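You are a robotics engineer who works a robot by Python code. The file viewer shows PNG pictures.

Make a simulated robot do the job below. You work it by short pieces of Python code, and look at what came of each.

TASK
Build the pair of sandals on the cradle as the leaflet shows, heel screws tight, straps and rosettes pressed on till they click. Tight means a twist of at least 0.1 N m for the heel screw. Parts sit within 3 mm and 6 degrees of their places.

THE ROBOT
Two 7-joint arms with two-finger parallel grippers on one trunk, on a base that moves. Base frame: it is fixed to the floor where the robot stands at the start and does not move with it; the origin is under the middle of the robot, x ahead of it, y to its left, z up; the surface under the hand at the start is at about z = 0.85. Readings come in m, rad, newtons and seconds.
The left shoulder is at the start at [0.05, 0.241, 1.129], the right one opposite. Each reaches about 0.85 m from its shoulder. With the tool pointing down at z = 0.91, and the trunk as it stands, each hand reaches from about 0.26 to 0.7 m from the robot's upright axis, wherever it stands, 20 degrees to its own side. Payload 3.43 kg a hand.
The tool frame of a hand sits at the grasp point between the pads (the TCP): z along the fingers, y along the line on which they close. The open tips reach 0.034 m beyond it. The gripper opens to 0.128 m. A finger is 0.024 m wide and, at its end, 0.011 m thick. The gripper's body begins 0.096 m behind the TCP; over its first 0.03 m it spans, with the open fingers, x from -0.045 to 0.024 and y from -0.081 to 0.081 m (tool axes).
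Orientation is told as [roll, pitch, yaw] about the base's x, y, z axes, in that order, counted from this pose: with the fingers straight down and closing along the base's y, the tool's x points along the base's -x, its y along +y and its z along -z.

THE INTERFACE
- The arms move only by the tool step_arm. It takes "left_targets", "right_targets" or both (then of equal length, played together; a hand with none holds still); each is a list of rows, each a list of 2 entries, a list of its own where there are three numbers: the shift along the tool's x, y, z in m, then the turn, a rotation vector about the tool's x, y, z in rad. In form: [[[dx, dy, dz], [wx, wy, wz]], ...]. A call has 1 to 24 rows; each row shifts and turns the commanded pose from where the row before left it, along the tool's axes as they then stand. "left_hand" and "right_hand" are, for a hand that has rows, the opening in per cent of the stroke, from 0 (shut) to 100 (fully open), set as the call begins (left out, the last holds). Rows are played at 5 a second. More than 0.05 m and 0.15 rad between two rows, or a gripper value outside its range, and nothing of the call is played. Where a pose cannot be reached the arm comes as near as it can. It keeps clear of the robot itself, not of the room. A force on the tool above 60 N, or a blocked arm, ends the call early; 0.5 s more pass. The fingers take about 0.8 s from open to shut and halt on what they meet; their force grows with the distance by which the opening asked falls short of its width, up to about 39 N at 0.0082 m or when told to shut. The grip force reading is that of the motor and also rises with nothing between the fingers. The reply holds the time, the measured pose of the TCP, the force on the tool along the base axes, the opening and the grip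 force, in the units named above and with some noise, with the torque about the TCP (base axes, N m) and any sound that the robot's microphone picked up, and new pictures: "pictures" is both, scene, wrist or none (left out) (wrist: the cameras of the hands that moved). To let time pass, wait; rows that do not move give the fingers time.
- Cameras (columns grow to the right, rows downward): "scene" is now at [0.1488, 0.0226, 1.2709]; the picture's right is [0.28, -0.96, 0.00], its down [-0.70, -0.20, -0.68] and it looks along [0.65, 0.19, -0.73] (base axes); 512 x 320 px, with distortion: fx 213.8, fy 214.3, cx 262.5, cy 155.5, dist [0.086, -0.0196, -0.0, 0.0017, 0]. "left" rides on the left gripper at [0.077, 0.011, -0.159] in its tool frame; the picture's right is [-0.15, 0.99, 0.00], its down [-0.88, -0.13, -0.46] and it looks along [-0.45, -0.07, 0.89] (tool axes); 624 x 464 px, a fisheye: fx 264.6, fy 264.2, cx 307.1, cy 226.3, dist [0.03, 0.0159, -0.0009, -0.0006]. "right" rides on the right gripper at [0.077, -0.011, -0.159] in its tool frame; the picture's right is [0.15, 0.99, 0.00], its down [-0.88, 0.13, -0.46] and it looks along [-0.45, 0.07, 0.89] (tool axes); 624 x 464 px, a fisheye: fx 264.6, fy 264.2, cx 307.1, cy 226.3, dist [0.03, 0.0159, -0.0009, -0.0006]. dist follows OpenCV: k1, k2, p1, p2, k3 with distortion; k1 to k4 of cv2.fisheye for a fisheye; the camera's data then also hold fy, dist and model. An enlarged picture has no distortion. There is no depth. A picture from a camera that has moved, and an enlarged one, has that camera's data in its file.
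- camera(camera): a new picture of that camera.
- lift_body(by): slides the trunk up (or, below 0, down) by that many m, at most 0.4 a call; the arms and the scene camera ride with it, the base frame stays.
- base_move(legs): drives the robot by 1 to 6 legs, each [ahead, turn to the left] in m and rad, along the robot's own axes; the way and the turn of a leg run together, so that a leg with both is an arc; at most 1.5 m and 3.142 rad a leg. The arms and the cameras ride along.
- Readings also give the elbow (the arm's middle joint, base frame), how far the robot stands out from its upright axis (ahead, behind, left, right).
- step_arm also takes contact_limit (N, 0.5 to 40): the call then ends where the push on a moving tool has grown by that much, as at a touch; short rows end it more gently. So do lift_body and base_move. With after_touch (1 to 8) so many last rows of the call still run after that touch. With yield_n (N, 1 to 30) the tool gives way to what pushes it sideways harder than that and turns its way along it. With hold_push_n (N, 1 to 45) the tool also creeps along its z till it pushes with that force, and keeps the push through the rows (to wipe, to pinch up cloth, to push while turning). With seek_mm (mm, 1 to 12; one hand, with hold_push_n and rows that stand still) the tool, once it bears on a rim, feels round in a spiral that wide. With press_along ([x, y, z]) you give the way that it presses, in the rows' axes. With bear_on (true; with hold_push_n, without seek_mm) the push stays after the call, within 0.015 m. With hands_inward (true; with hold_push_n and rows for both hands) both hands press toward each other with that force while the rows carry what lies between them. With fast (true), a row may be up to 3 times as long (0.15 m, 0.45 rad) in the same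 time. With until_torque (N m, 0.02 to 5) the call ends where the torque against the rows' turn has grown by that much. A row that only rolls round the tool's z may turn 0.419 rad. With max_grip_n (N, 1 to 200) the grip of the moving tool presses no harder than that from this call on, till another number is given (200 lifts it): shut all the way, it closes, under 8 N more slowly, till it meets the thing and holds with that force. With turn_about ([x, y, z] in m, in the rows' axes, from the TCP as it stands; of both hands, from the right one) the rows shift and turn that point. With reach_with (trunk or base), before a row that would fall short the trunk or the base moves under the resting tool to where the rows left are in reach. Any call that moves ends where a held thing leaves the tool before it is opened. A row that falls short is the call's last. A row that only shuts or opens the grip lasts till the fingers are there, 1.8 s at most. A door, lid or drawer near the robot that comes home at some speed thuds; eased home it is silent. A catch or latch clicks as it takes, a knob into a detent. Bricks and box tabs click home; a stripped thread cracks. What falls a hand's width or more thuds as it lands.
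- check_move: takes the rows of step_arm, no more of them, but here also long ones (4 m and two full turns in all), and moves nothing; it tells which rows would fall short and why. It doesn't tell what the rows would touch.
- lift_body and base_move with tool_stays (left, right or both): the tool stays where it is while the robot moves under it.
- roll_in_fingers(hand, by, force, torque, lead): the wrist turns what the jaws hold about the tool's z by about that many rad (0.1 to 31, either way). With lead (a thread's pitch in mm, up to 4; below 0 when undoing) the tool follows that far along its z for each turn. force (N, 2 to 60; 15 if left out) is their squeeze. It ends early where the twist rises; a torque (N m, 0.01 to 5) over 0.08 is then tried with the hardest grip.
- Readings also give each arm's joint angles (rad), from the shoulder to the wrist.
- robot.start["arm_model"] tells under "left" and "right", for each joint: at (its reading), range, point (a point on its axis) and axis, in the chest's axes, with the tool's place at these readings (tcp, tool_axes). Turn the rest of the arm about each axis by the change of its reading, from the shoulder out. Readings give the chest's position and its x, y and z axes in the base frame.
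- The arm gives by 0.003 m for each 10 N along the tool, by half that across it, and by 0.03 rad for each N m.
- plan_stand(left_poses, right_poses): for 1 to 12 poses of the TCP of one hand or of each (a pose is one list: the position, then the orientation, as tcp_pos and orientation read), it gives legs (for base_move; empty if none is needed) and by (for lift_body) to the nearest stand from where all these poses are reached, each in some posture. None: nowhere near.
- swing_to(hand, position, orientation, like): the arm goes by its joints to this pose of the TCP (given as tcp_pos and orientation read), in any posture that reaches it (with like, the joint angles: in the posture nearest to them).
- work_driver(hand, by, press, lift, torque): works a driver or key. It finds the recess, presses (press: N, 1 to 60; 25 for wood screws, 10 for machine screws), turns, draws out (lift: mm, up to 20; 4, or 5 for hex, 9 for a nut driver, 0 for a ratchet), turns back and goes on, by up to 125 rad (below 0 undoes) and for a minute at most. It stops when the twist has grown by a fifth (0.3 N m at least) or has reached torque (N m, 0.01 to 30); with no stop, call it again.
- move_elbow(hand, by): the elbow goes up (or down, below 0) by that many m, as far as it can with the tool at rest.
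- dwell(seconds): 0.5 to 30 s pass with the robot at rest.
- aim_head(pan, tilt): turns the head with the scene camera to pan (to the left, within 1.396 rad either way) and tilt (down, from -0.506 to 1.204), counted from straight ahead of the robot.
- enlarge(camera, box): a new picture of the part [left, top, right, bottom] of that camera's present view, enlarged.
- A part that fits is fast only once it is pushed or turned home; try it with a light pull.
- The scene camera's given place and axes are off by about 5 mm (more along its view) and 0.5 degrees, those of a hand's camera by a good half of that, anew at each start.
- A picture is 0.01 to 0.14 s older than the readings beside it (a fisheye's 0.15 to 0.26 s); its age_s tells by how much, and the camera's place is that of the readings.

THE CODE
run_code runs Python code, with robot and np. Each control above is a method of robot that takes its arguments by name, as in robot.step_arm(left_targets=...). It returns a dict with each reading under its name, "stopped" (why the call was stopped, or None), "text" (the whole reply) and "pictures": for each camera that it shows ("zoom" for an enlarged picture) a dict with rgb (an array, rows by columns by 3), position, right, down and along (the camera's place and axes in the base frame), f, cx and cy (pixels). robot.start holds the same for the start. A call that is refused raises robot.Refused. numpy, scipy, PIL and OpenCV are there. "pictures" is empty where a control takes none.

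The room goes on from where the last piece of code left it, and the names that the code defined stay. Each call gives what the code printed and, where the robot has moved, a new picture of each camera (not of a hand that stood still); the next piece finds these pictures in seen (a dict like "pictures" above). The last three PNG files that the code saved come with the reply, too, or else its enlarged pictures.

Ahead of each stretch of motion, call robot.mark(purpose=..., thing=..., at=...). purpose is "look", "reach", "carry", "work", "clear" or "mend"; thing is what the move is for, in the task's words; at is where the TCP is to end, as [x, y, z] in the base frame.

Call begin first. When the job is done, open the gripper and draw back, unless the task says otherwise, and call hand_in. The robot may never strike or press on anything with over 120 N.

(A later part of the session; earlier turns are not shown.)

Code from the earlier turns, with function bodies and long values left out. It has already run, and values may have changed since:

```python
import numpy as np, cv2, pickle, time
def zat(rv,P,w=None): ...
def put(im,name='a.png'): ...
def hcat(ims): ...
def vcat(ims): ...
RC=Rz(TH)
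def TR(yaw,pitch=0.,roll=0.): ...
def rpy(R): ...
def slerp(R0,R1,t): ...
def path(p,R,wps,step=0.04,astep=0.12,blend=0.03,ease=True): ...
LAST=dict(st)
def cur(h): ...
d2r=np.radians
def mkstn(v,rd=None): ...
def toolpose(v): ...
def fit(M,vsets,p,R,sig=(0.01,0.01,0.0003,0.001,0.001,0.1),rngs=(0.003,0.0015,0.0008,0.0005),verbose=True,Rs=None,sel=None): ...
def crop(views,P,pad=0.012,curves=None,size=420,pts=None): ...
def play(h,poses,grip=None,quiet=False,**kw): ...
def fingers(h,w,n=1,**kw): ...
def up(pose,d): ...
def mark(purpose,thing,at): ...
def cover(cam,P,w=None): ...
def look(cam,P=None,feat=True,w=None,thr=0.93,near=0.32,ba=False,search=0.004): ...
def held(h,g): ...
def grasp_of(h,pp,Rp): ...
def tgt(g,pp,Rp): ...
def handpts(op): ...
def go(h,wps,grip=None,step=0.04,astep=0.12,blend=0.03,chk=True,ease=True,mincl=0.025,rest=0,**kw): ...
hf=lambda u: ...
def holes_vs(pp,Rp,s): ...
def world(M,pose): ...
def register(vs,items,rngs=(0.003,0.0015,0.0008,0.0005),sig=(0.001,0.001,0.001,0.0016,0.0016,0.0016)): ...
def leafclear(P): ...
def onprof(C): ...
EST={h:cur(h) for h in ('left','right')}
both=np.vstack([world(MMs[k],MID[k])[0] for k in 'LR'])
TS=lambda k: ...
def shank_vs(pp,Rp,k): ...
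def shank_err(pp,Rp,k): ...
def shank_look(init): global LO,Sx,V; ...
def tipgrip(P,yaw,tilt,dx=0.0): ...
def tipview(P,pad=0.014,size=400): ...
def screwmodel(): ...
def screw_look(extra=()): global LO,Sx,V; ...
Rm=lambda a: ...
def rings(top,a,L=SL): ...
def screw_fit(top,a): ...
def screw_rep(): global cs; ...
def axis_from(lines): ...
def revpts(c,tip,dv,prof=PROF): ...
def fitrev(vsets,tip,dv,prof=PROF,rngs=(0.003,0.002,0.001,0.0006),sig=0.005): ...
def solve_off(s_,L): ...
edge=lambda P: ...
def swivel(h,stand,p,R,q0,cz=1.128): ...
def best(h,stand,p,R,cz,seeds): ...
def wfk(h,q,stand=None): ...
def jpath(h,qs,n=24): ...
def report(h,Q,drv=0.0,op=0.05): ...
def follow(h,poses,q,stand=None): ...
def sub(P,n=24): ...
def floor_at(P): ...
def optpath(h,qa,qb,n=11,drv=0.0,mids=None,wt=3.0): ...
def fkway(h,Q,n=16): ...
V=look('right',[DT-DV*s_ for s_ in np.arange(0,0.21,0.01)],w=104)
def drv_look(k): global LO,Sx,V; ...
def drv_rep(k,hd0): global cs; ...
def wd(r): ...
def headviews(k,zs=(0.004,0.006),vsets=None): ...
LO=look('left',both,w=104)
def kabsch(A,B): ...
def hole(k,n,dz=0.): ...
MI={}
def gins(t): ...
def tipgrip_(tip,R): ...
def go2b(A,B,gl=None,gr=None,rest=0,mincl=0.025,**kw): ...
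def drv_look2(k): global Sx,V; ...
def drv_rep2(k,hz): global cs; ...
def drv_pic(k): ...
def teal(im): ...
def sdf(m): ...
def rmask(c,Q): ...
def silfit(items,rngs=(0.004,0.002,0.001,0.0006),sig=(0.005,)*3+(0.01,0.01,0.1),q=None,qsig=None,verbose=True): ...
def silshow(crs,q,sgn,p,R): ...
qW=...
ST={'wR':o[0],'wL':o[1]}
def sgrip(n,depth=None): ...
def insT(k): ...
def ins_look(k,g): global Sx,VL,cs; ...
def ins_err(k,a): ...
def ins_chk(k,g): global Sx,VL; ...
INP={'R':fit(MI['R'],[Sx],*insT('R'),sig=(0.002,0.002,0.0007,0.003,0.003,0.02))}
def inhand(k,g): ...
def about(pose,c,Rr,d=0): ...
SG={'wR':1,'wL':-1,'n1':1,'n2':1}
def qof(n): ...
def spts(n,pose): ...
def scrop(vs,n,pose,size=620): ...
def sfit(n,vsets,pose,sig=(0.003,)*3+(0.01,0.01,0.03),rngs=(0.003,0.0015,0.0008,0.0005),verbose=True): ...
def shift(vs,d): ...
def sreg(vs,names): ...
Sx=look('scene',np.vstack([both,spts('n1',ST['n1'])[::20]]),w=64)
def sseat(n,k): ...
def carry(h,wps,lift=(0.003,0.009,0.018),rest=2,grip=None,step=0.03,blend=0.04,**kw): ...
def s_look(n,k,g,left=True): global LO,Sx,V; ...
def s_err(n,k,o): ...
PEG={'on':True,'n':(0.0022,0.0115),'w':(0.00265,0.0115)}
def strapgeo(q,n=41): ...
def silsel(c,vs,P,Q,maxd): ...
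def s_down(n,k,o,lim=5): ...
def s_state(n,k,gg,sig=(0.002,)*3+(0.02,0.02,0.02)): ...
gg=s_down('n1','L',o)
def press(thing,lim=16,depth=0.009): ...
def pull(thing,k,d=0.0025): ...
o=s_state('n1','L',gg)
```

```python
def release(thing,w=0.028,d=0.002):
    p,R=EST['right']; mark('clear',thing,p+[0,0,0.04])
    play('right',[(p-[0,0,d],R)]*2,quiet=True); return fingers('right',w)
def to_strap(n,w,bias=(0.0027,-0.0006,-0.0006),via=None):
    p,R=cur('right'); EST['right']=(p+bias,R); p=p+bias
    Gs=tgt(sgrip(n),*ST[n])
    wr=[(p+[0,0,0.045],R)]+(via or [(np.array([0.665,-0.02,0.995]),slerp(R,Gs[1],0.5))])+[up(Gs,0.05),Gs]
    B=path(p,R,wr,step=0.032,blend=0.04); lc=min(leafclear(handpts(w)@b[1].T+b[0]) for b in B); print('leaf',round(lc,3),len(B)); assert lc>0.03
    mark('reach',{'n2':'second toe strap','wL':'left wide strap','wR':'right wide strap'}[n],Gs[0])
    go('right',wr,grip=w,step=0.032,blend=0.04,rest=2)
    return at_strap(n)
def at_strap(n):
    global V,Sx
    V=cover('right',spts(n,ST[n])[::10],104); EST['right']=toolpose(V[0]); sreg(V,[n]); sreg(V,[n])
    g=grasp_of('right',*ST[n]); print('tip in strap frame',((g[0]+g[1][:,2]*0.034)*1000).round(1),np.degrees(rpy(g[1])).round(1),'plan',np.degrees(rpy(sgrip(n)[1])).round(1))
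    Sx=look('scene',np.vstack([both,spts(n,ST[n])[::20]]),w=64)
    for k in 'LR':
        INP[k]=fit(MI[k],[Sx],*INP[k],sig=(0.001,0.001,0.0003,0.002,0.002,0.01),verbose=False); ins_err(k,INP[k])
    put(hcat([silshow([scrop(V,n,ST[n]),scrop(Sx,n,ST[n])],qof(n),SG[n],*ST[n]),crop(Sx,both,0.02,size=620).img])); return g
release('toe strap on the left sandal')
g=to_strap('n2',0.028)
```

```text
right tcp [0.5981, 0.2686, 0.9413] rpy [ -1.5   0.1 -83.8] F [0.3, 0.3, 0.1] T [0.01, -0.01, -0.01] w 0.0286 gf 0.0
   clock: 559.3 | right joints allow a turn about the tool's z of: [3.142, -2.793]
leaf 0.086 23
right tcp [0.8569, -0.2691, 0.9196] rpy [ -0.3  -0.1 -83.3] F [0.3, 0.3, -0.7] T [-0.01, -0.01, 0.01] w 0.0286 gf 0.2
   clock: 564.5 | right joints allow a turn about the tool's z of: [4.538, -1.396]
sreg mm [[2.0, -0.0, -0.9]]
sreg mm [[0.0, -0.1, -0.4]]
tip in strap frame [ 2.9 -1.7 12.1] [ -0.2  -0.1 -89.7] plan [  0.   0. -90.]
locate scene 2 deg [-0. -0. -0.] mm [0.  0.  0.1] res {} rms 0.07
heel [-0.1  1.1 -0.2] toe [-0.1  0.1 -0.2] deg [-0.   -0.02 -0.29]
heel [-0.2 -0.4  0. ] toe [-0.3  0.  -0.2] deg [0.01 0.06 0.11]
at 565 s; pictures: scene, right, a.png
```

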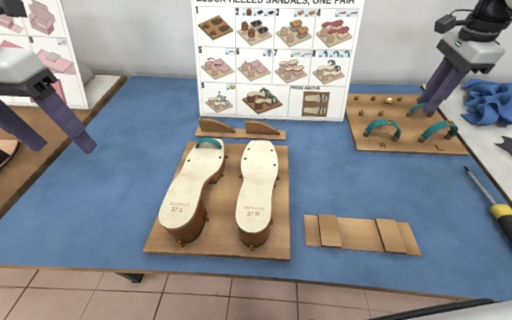

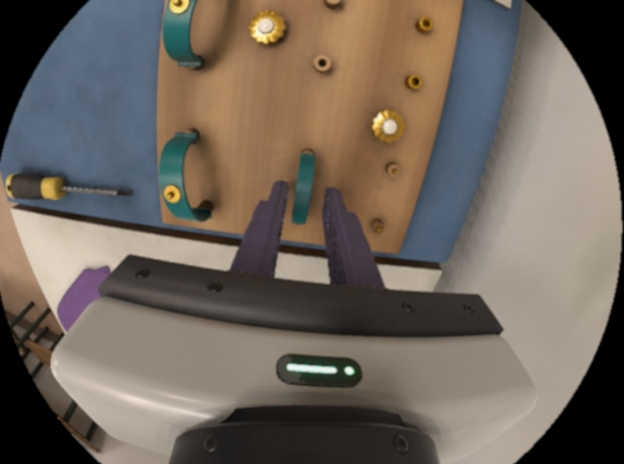

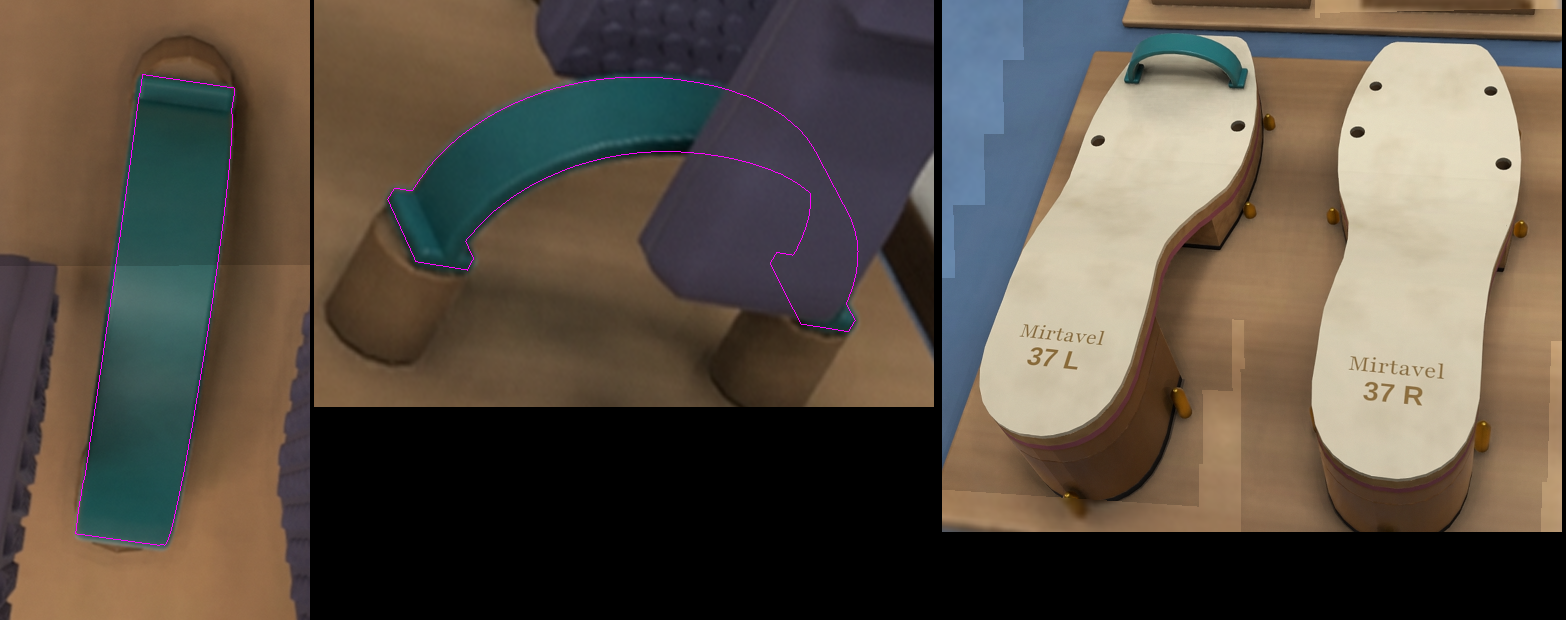

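```python
def centre(n,g,x0=0.0005,gain=0.85):
    tip=g[0]+g[1][:,2]*0.034; g0=sgrip(n); want=g0[0]+g0[1][:,2]*0.034+[x0,0,0]; d=ST[n][1]@(want-tip)*gain
    p,R=EST['right']; play('right',[(p+d,R)]*3,quiet=True); return at_strap(n)
g=centre('n2',g)
```

```text
sreg mm [[1.4, -0.2, -0.6]]
sreg mm [[0.0, -0.1, -0.4]]
tip in strap frame [ 0.6 -0.2 12.4] [ -0.2  -0.1 -89.7] plan [  0.   0. -90.]
locate scene 2 deg [-0. -0. -0.] mm [0.  0.  0.1] res {} rms 0.07
heel [-0.1  1.2 -0.3] toe [-0.1  0.2 -0.2] deg [ 0.03 -0.03 -0.3 ]
heel [-0.2 -0.4  0.1] toe [-0.3  0.  -0.2] deg [-0.01  0.06  0.12]
at 565 s; pictures: scene, a.png
```

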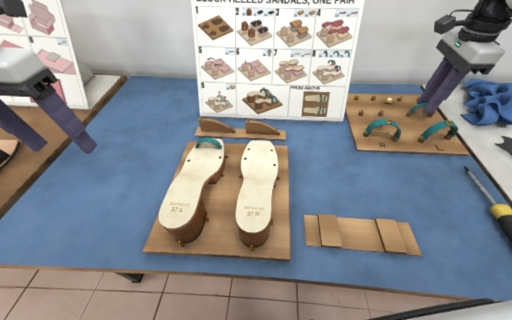

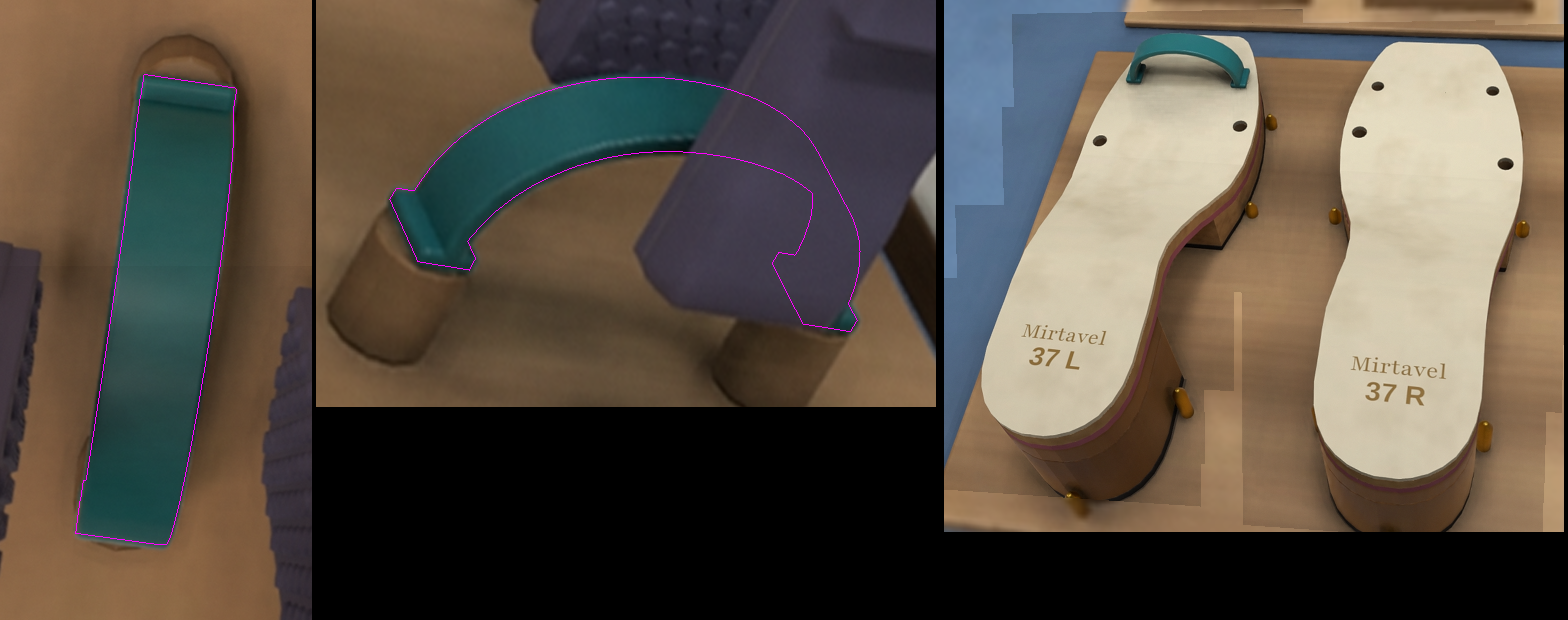

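```python
def fetch(n,k,g,thing,via):
    fingers('right',0.0); assert LAST['right_grip_width']>0.008
    g1=(np.array([0,g[0][1],g[0][2]]) if n[0]=='n' else g[0],g[1])
    Ps=tgt(g1,*sseat(n,k)); Hs=up(Ps,0.020); p,R=EST['right']
    wr=[(p+[0,0,0.045],R)]+[(np.array(v),slerp(R,Hs[1],(i+1)/len(via))) for i,v in enumerate(via)]+[(Hs[0]+[0.001,-0.015,0.035],Hs[1]),Hs]
    B=path(p,R,wr,step=0.03,blend=0.04); lc=min(leafclear(handpts(0.02)@b[1].T+b[0]) for b in B); print('leaf',round(lc,3)); assert lc>0.03
    mark('carry',thing,Hs[0]); carry('right',wr)
    PEG['on']=True; s_look(n,k,g1); o,crs=sfit(n,[V,Sx,LO],held('right',g1),sig=(0.002,)*3+(0.02,0.02,0.02)); s_err(n,k,o)
    crs=[crop(x,np.vstack([spts(n,o),spts(n,up(sseat(n,k),0.008))[-80:]]),0.008,size=620) for x in (V,Sx,LO)]
    put(silshow(crs,qof(n),SG[n],*o)); PEG['on']=False; return o
o=fetch('n2','R',g,'toe strap to the right sandal',[(0.80,-0.22,1.0),(0.66,-0.02,0.995)])
```

```text
right tcp [0.8547, -0.2671, 0.9192] rpy [ -0.3  -0.1 -83.3] F [-0.7, -1.1, -0.2] T [-0.01, -0.02, 0.02] w 0.0112 gf 39.2
   clock: 566.0 | right joints allow a turn about the tool's z of: [4.538, -1.396]
leaf 0.105
right tcp [0.6126, 0.1475, 0.9615] rpy [ -0.1   0.1 -83. ] F [-0.4, 0.7, -1.0] T [0.01, 0.04, 0.03] w 0.0112 gf 39.3
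   clock: 571.3 | right joints allow a turn about the tool's z of: [3.142, -2.793]
register right mm [ 0.24  0.57 -0.92] deg [ 0.06 -0.21  0.01]
locate scene 2 deg [-0.   -0.01 -0.  ] mm [0.  0.  0.1] res {} rms 0.08
register left mm [ 1.63  1.08 -0.12] deg [-0.   -0.25 -0.01]
strap [0.6137 0.1476 0.9132] [ 0.03 -0.22  6.99]
n [127, 111, 116] med [0.08, 0.09, 0.11]
peg tip 1 [-1.6  1.3 19.5] peg tip -1 [-1.4  1.3 19.5] deg [ 0.03 -0.22  0.16]
at 571 s; pictures: scene, right, a.png
```

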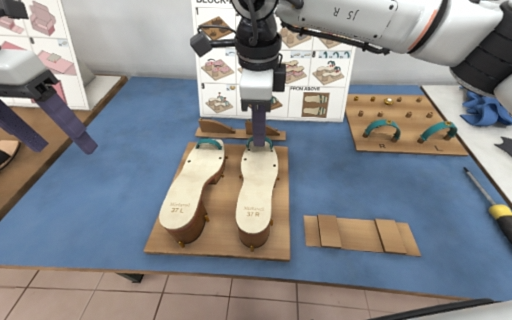

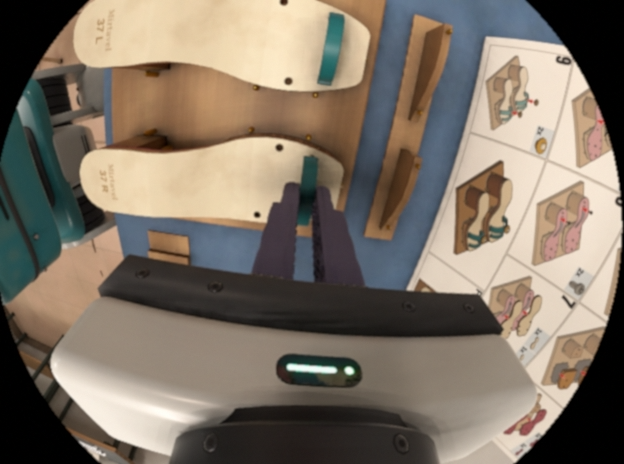

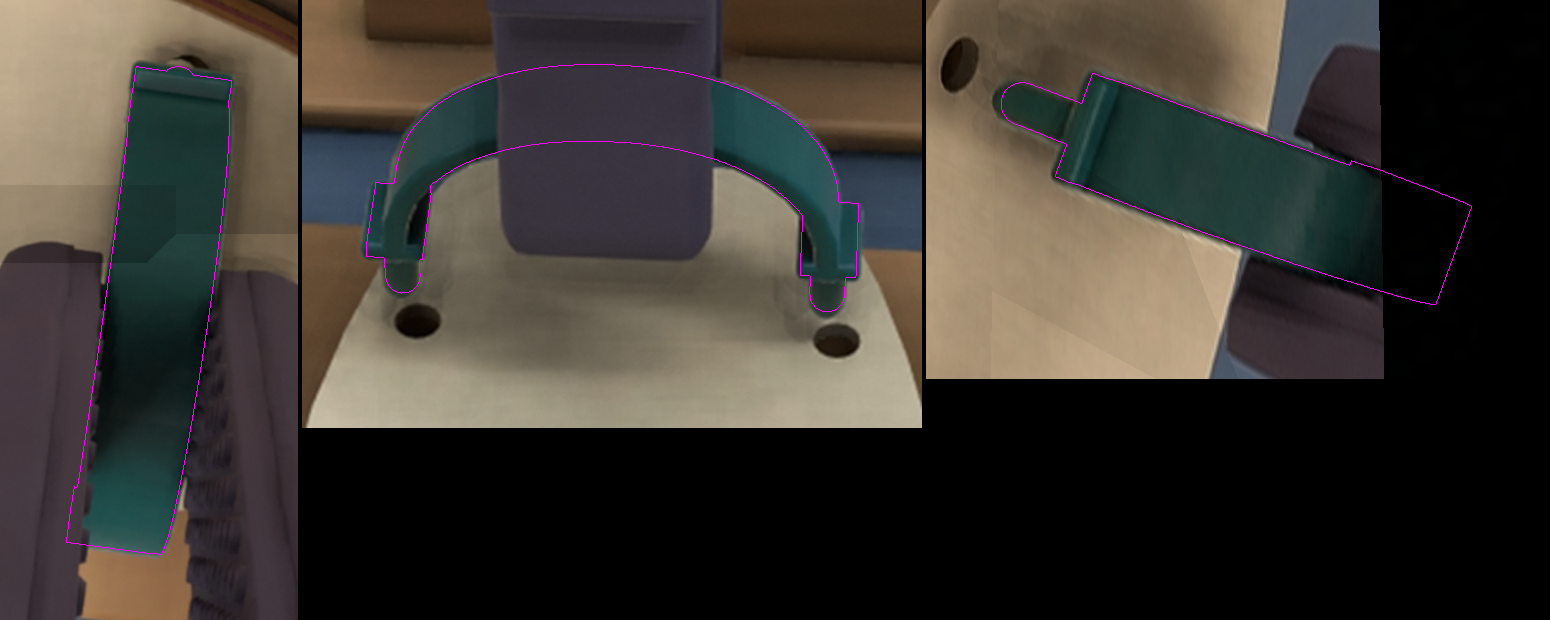

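```python
PEG['n']=(0.0022,0.0123); PEG['w']=(0.00265,0.0123)
gg=s_down('n2','R',o,lim=7)
o=s_state('n2','R',gg)
```

```text
right tcp [0.6131, 0.146, 0.9422] rpy [  0.1  -0.1 -83. ] F [-1.5, 0.0, 7.6] T [-0.11, -0.02, -0.03] w 0.0112 gf 39.1
   clock: 573.1 | right joints allow a turn about the tool's z of: [3.142, -2.793] | heard: snap
register right mm [1.29 0.9  0.85] deg [ 0.11 -0.24 -0.02]
locate scene 2 deg [-0.   -0.01 -0.  ] mm [0.  0.  0.1] res {} rms 0.08
register left mm [ 2.98  0.76 -0.52] deg [-0.06 -0.24 -0.3 ]
strap [0.6158 0.1469 0.8947] [ 0.81 -0.05  7.47]
n [105, 121, 113] med [0.16, 0.11, 0.1]
peg tip 1 [0.1 0.5 1.3] peg tip -1 [0.8 0.5 0.5] deg [ 0.81 -0.04  0.65]
tip in strap frame [ 0.   0.8 14.4] [  0.2  -0.8 -90.5]
at 573 s; pictures: scene, right, a.png
```

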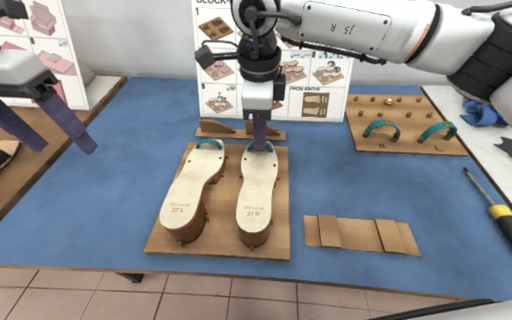

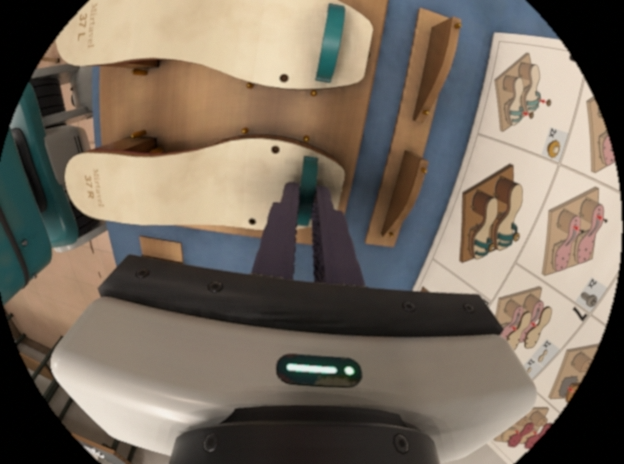

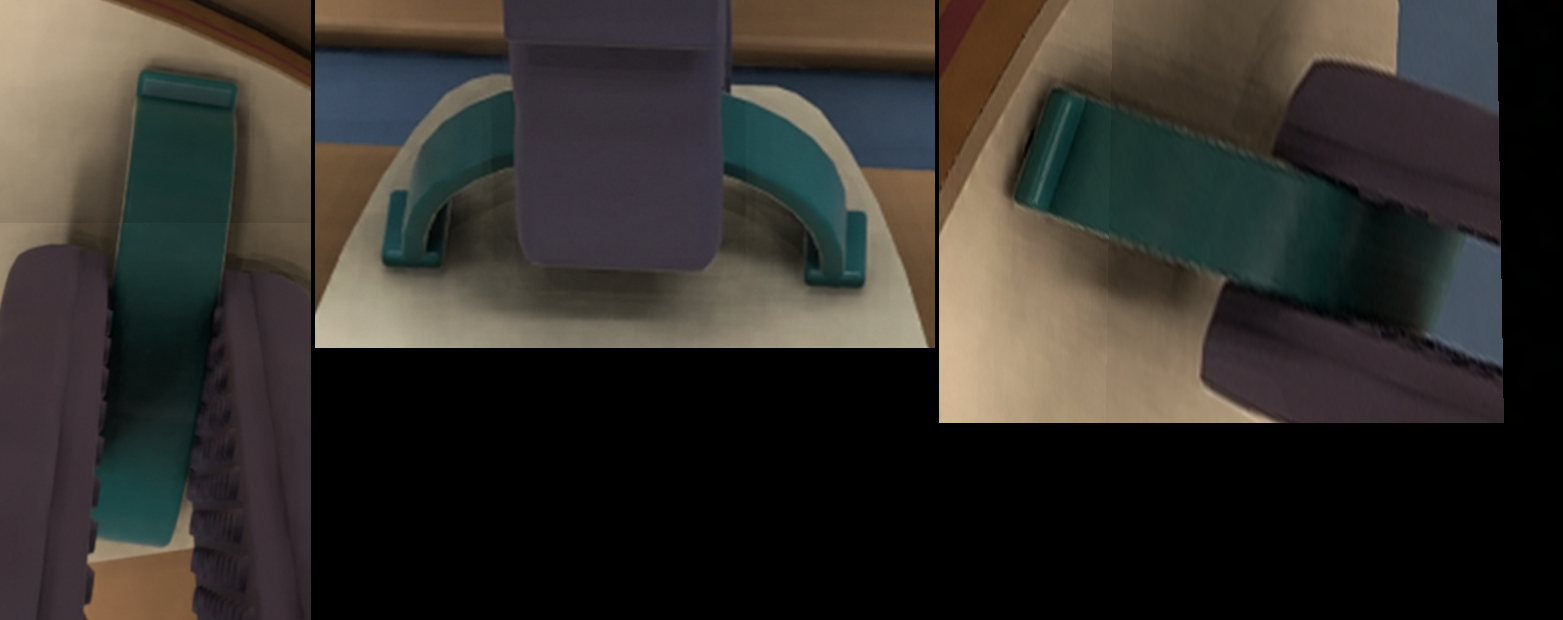

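```python
r=press('toe strap on the right sandal',lim=9)
assert r['stopped']
seat=pull('toe strap on the right sandal','R')
o=s_state('n2','R',gg)
```

```text
right tcp [0.6135, 0.1462, 0.9423] rpy [  0.1  -0.1 -82.8] F [-2.5, -0.9, 2.6] T [-0.05, -0.06, -0.02] w 0.0112 gf 39.1
   clock: 574.6 | right joints allow a turn about the tool's z of: [3.142, -2.793] | stopped in row 5 (right hand): the force on the tool changed by as much as was asked; the commanded pose now lies on the row's line, as far along as the tool got
right tcp [0.6135, 0.1462, 0.9424] rpy [  0.1  -0.1 -82.8] F [-3.3, -1.0, -1.6] T [-0.05, -0.15, -0.03] w 0.0112 gf 38.3
   clock: 575.7 | right joints allow a turn about the tool's z of: [3.142, -2.793]
locate scene 2 deg [-0.   -0.01 -0.  ] mm [0.  0.  0.1] res {} rms 0.08
insole toe moved [0.6 0.4 0.2] heel [ 0.7 -0.2  0.5]
register right mm [0.59 0.99 0.04] deg [ 0.02 -0.34 -0.14]
locate scene 2 deg [-0.   -0.01 -0.  ] mm [0.  0.  0.1] res {} rms 0.07
register left mm [ 2.98  0.84 -0.77] deg [-0.07 -0.2  -0.31]
strap [0.6156 0.1469 0.8955] [-0.7  -0.21  7.09]
n [119, 121, 118] med [0.1, 0.09, 0.08]
peg tip 1 [0.2 0.3 1.4] peg tip -1 [0.4 0.3 2. ] deg [-0.7  -0.21  0.26]
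tip in strap frame [ 0.1  0.3 13.1] [  0.1   0.6 -90.1]
at 576 s; pictures: scene, a.png
```

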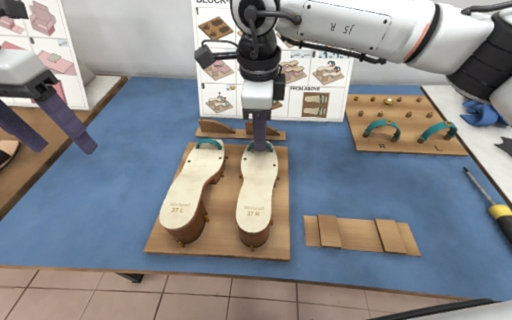

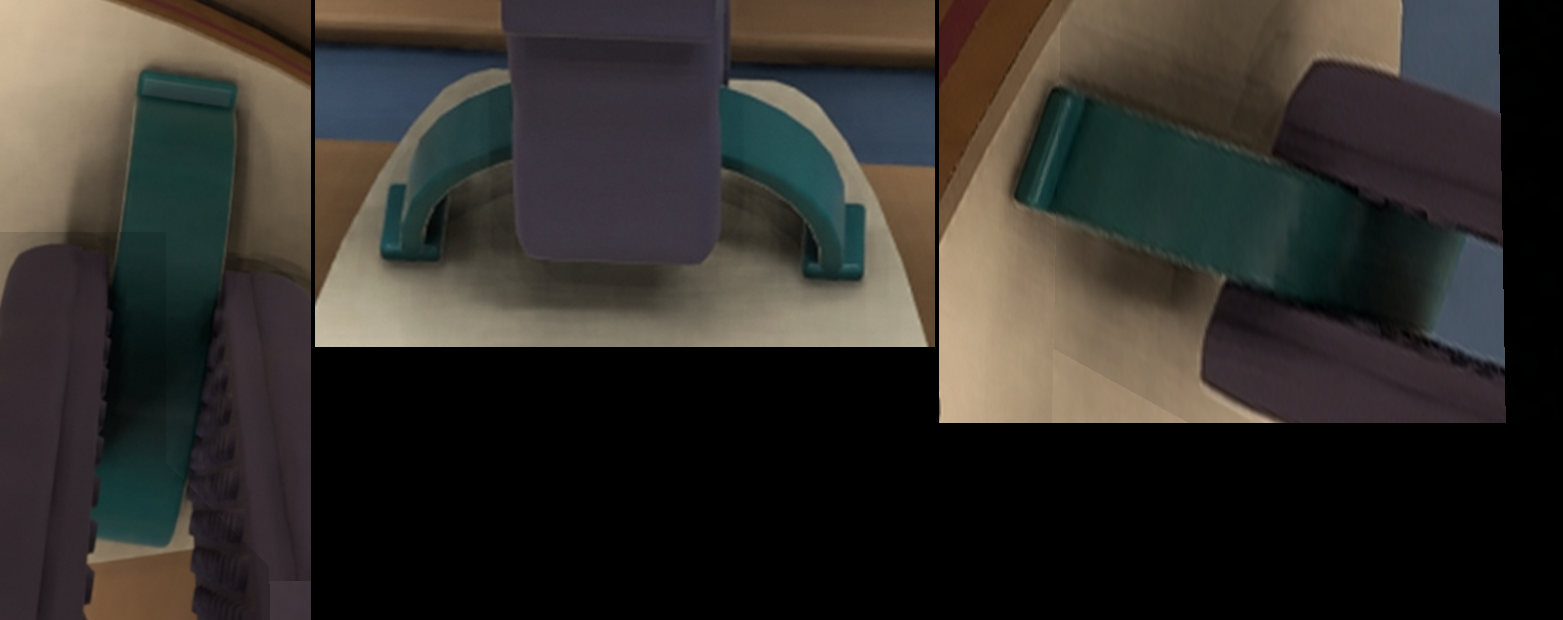

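```python
def sgrip(n,depth=None):
    q=qof(n); top=q[7]/2+q[2]+q[4]/2; sg={'wR':1,'wL':-1}.get(n,0)
    yaw=-np.pi/2-sg*np.arctan2(q[0],q[1]); d=depth or (0.011 if n[0]=='w' else 0.012)
    return tipgrip_(np.array([0,0,top-d]),TR(yaw))
release('toe strap on the right sandal',d=0.0015)
g=to_strap('wL',0.036,bias=(0.0032,-0.0010,-0.0006),via=[(np.array([0.67,-0.05,0.99]),TR(d2r(-77)))])
```

```text
right tcp [0.6156, 0.1463, 0.9425] rpy [ -0.3  -0.2 -83.3] F [-0.2, 0.3, 0.3] T [0.0, 0.04, 0.02] w 0.0286 gf 0.0
   clock: 576.9 | right joints allow a turn about the tool's z of: [3.142, -2.793]
leaf 0.119 18
right tcp [0.7585, -0.2778, 0.9374] rpy [  0.    0.1 -71.3] F [-0.1, -0.2, 0.5] T [0.03, -0.01, 0.0] w 0.0363 gf 0.1
   clock: 580.9 | right joints allow a turn about the tool's z of: [4.363, -1.571]
sreg mm [[1.9, -1.6, -1.1]]
sreg mm [[0.1, -0.4, -0.7]]
tip in strap frame [-0.4 -1.4 29.2] [ -0.  -0. -78.] plan [  0.    0.  -78.1]
locate scene 2 deg [ 0.   -0.01 -0.  ] mm [0.  0.  0.1] res {} rms 0.1
heel [-0.1  1.2 -0.3] toe [-0.1  0.2 -0.2] deg [ 0.01 -0.03 -0.29]
heel [ 0.4 -0.2  0.1] toe [ 0.4  0.4 -0.1] deg [-0.    0.06  0.19]
at 581 s; pictures: scene, right, a.png
```

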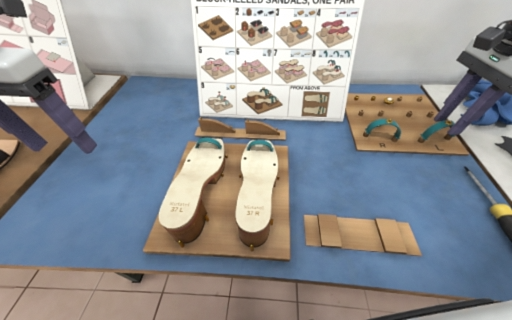

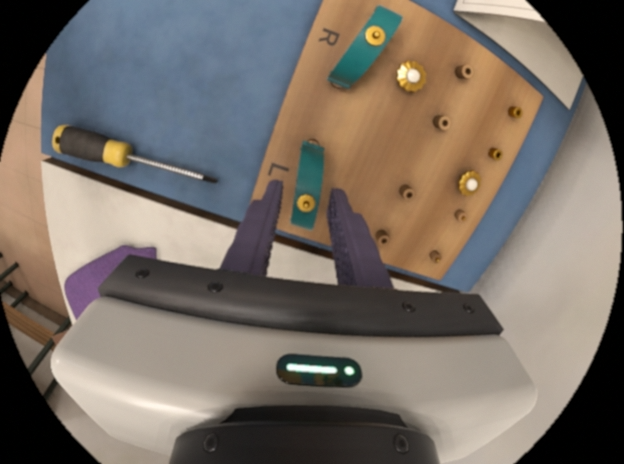

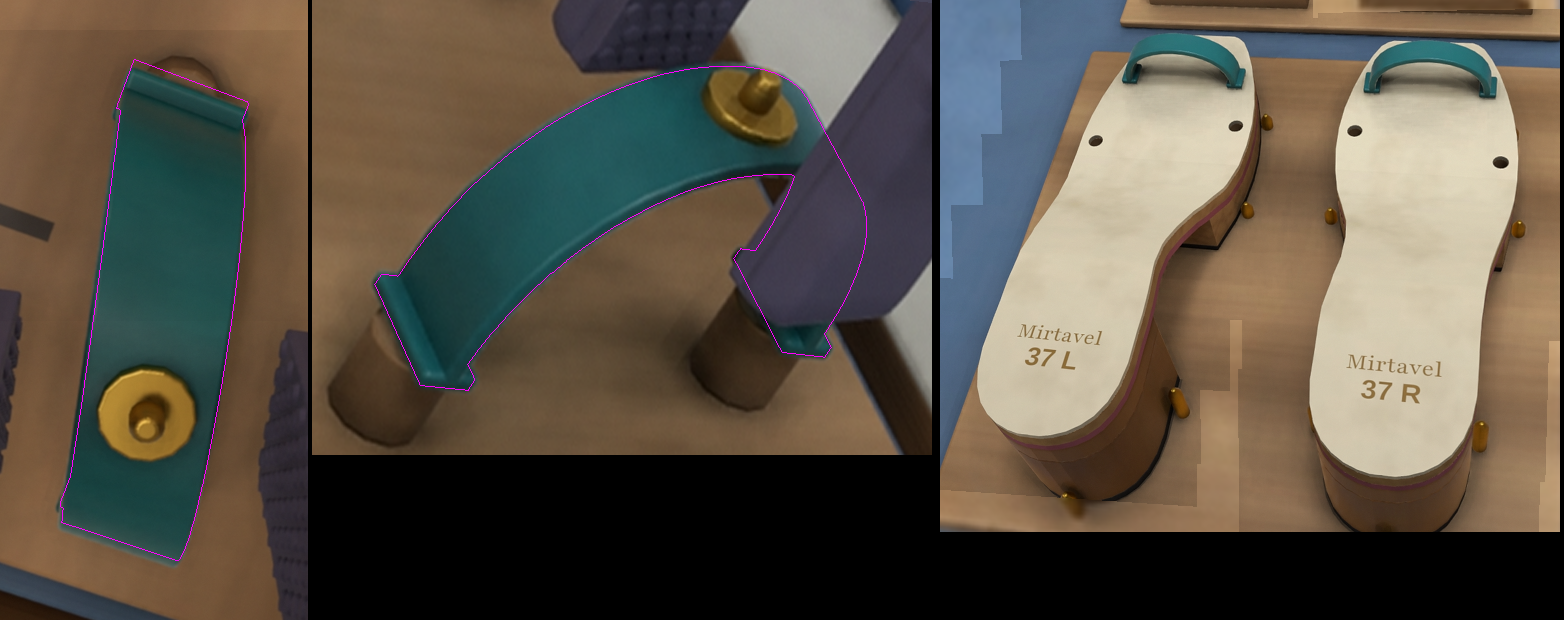

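```python
RP=np.array([[0.79,-0.145,0.868],[0.906,-0.197,0.868]])
R16=cover('right',RP,70)
p,R=EST['right']; d=ST['wL'][1]@np.array([0.0006,0.0008,0]); EST['right']=(p,R)
play('right',[(p+d,R)],quiet=True); g=grasp_of('right',*ST['wL']); g=(g[0]-[0.0002,0,0],g[1])
o=fetch('wL','L',g,'wide strap to the left sandal',[(0.72,-0.22,1.01),(0.62,0.02,1.015)])
```

```text
right tcp [0.7591, -0.2771, 0.937] rpy [  0.    0.1 -71.4] F [-0.6, -0.8, 0.7] T [0.07, 0.01, 0.03] w 0.0187 gf 38.7
   clock: 582.1 | right joints allow a turn about the tool's z of: [4.363, -1.571]
leaf 0.153
OFF TARGET [-0.003   0.0049  0.0025]
right tcp [0.562, 0.2691, 0.9796] rpy [  0.    0.1 -71.4] F [-0.2, 0.5, 0.4] T [-0.01, 0.01, 0.02] w 0.0187 gf 39.6
   clock: 588.2 | right joints allow a turn about the tool's z of: [3.316, -2.618]
register right mm [ 0.76  0.53 -1.15] deg [-0.05  0.04 -0.02]
locate scene 2 deg [-0.   -0.01 -0.  ] mm [0.  0.  0.1] res {} rms 0.07
register left mm [ 1.95 -1.79  2.65] deg [ 0.54 -0.18 -0.08]
strap [0.5634 0.2682 0.9142] [ 2.31 -0.39  7.43]
n [106, 81, 60] med [0.13, 0.14, 0.21]
peg tip 1 [-1.7  3.9 21.7] peg tip -1 [-0.4  4.2 19.1] deg [ 2.31 -0.37  1.05]
at 588 s; pictures: scene, right, a.png
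```

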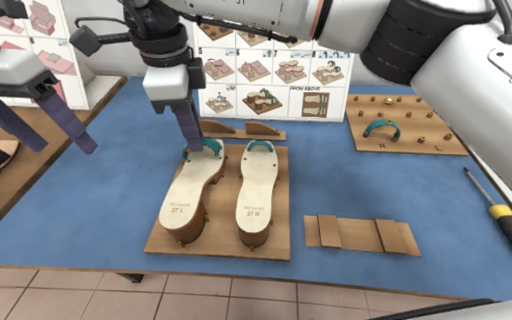

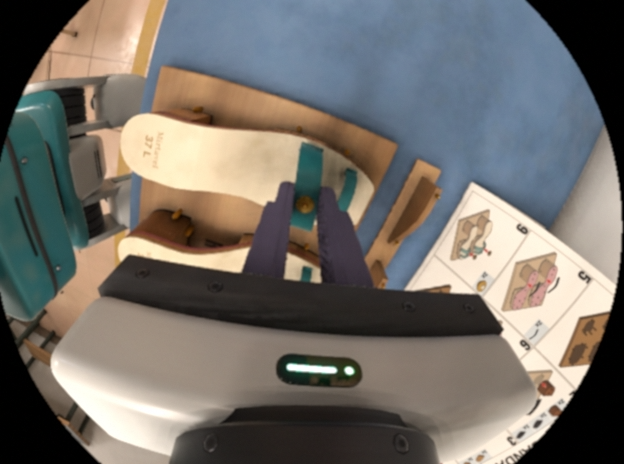

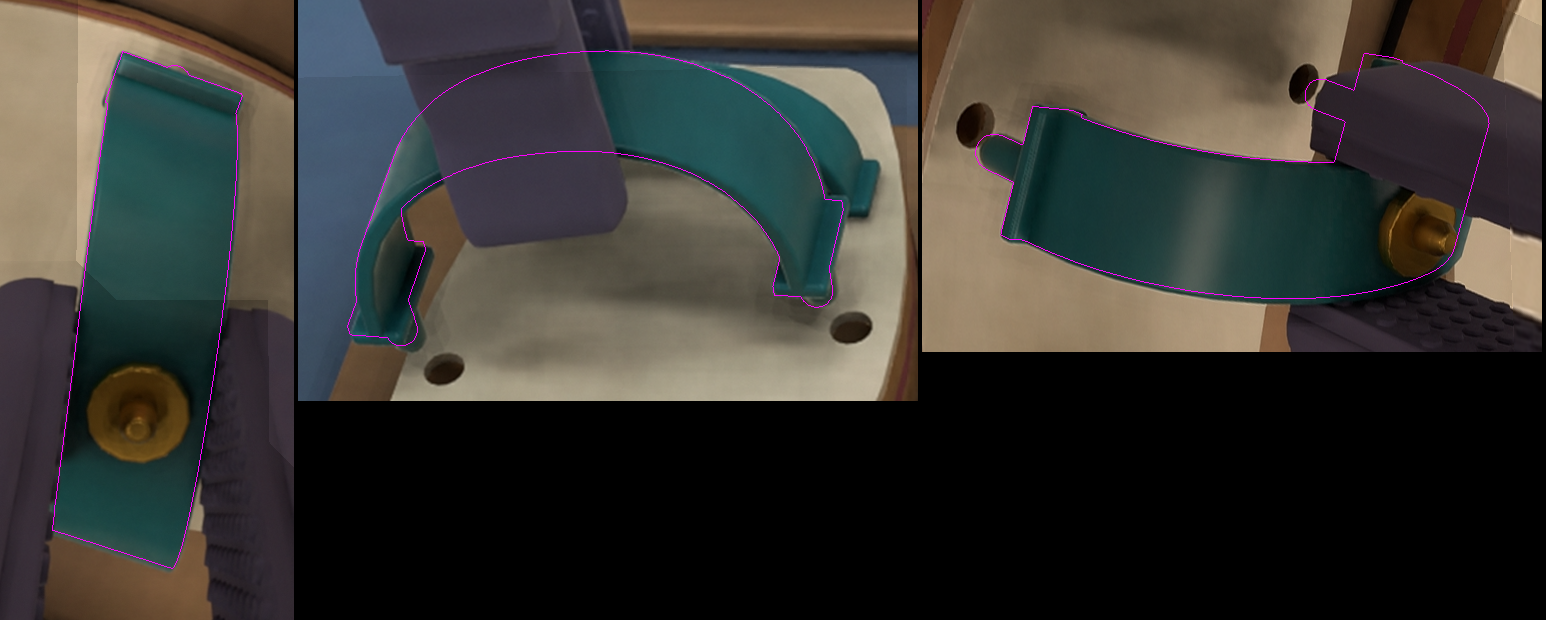

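```python
PEG['on']=True
sp=held('right',g); s_err('wL','L',sp)
o1,crs=sfit('wL',[V,Sx],sp,sig=(0.002,)*3+(0.02,0.02,0.02),rngs=(0.002,0.001,0.0006,0.0005)); s_err('wL','L',o1)
o2,_=sfit('wL',[Sx],sp,sig=(0.002,0.002,0.0007)+(0.01,0.01,0.02),rngs=(0.002,0.001,0.0006,0.0005)); s_err('wL','L',o2)
Wi=np.vstack([world(MI[k],INP[k])[0] for k in 'LR'])
put(vcat([silshow(crs,qW,-1,*o1),hcat([crop(x,Wi,0.01,curves=[Wi],size=620).img for x in (V,LO)])])); PEG['on']=False
```

```text
peg tip 1 [-1.9  4.9 21. ] peg tip -1 [-1.6  4.9 21. ] deg [-0.03  0.05  0.21]
strap [0.5638 0.2679 0.914 ] [-0.91 -1.48  7.32]
n [113, 84] med [0.08, 0.1]
peg tip 1 [-1.   3.  19.4] peg tip -1 [ 0.   3.2 20.8] deg [-0.89 -1.49  0.92]
strap [0.564  0.2684 0.9137] [-0.02 -1.74  7.98]
n [87] med [0.07]
peg tip 1 [-1.1  3.5 19.6] peg tip -1 [ 0.7  3.9 20.1] deg [-0.   -1.74  1.6 ]
at 588 s; pictures: a.png
```

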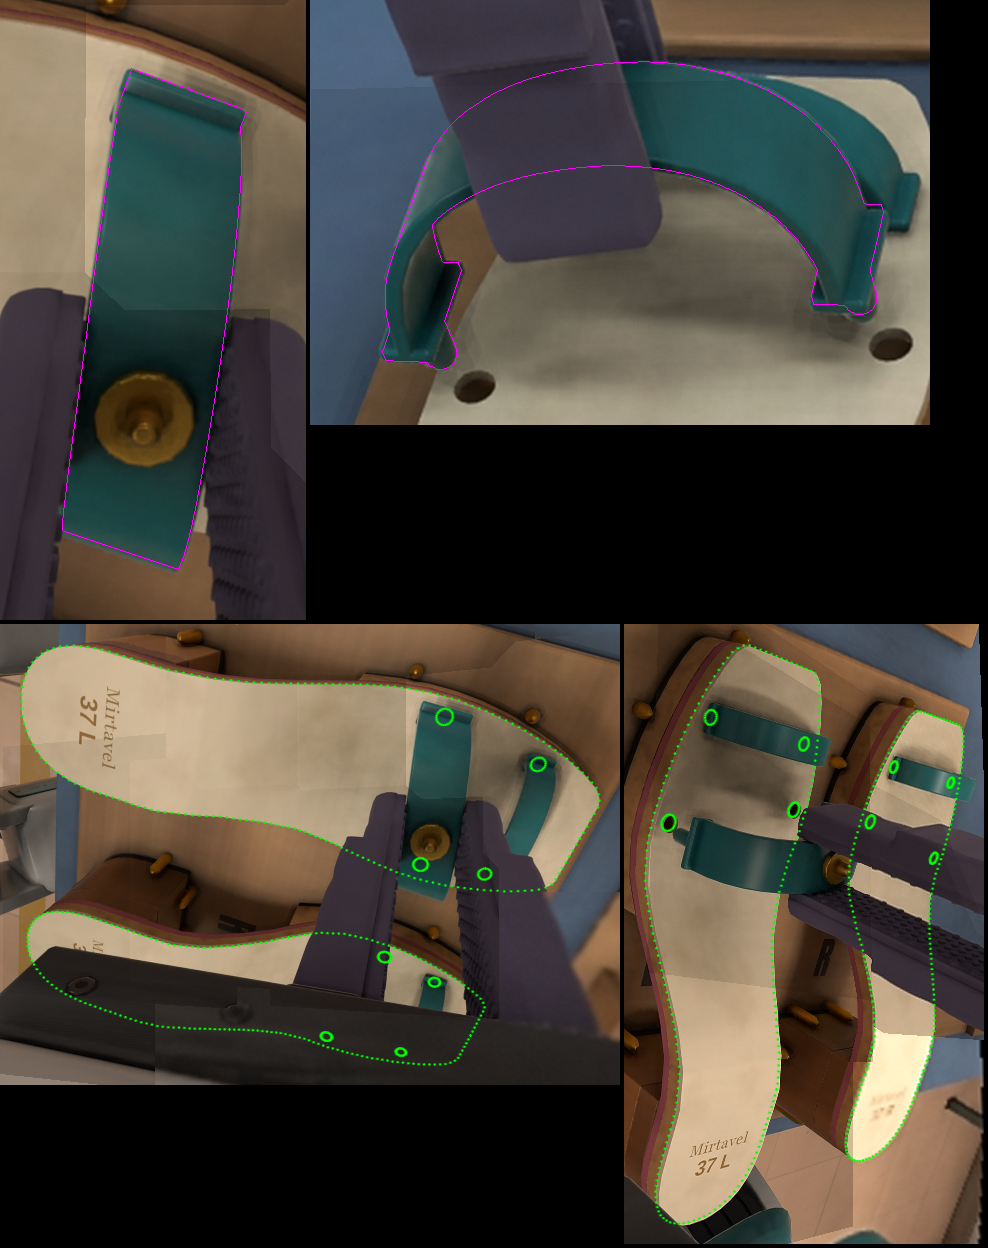

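```python
def regleft(vs):
    S=mkstn(vs[0]); S['d']=np.r_[np.radians([0.08,-0.2,0.0]),0.0017,0.001,0.0]
    it=[(MI[j],INP[j]) for j in 'LR']; register(vs,it,rngs=(0.0012,0.0008,0.0005),sig=(0.001,)*3+(0.0015,)*3)
regleft(LO)
PEG['on']=True
o,crs=sfit('wL',[V,Sx,LO],o1,sig=(0.002,)*3+(0.02,0.02,0.02),rngs=(0.0015,0.001,0.0006,0.0005)); s_err('wL','L',o)
put(vcat([silshow(crs,qW,-1,*o),crop(LO,Wi,0.01,curves=[Wi],size=800).img])); PEG['on']=False
def s_look(n,k,g,left=True):
    global V,LO,Sx
    sp=held('right',g); P_=np.vstack([spts(n,sp)[::10],both]); it=[(MI[j],INP[j]) for j in 'LR']
    V=cover('right',P_,104); register(V,it,rngs=(0.003,0.0015,0.001,0.0005),sig=(0.002,)*3+(0.002,)*3)
    Sx=look('scene',P_,w=64); Sx+=[zat(Sx[0],sp[0],48)]
    LO=cover('left',P_,104); regleft(LO); LO+=[zat(LO[0],sp[0],70)]
```

```text
register left mm [ 0.44 -0.16  0.04] deg [ 0.02 -0.01 -0.12]
strap [0.5637 0.2679 0.914 ] [-0.72 -1.22  7.31]
n [116, 86, 71] med [0.09, 0.11, 0.13]
peg tip 1 [-1.2  3.  19.6] peg tip -1 [-0.1  3.2 20.7] deg [-0.71 -1.23  0.92]
at 588 s; pictures: a.png
```

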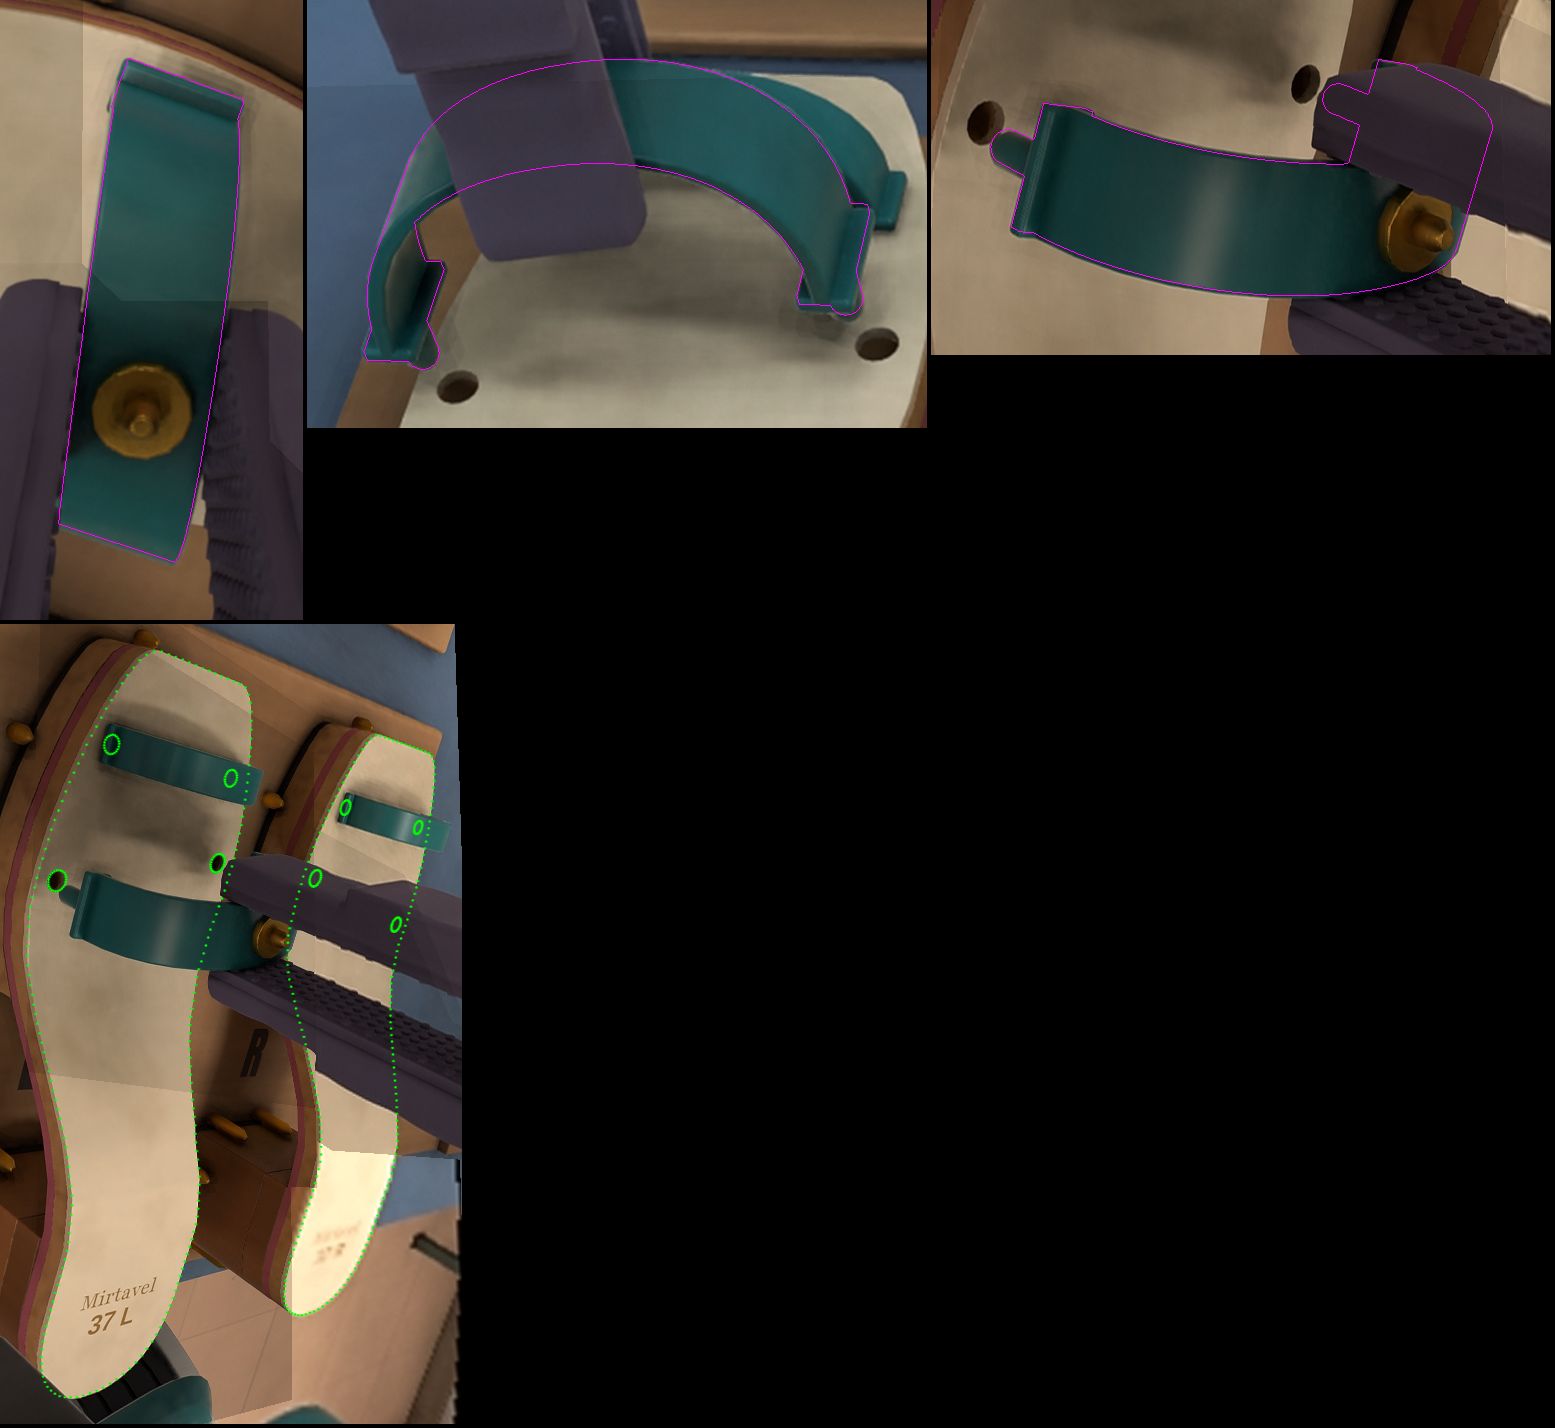

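```python
gg=s_down('wL','L',o,lim=7)
o=s_state('wL','L',gg)
```

```text
right tcp [0.564, 0.2636, 0.9614] rpy [ -0.7   1.  -72.3] F [-1.7, 1.2, -0.2] T [-0.03, -0.17, -0.02] w 0.0187 gf 39.2
   clock: 590.6 | right joints allow a turn about the tool's z of: [3.316, -2.618] | heard: snap | stopped in row 8 (right hand): the force on the tool changed by as much as was asked; the commanded pose now lies on the row's line, as far along as the tool got
register right mm [ 0.61  0.75 -4.23] deg [-0.16  0.11 -0.43]
locate scene 2 deg [-0.   -0.01 -0.  ] mm [0.  0.  0.1] res {} rms 0.08
register left mm [-0.27 -1.32  0.38] deg [0.15 0.01 0.02]
strap [0.5655 0.2647 0.8946] [ 2.3  -1.65  8.07]
n [87, 92, 39] med [0.07, 0.22, 0.29]
peg tip 1 [-0.2  0.   1.9] peg tip -1 [ 1.8  0.5 -0.4] deg [ 2.33 -1.62  1.71]
tip in strap frame [-1.2  1.3 28.4] [ -2.8  -1.1 -80.9]
at 591 s; pictures: scene, right, a.png
```

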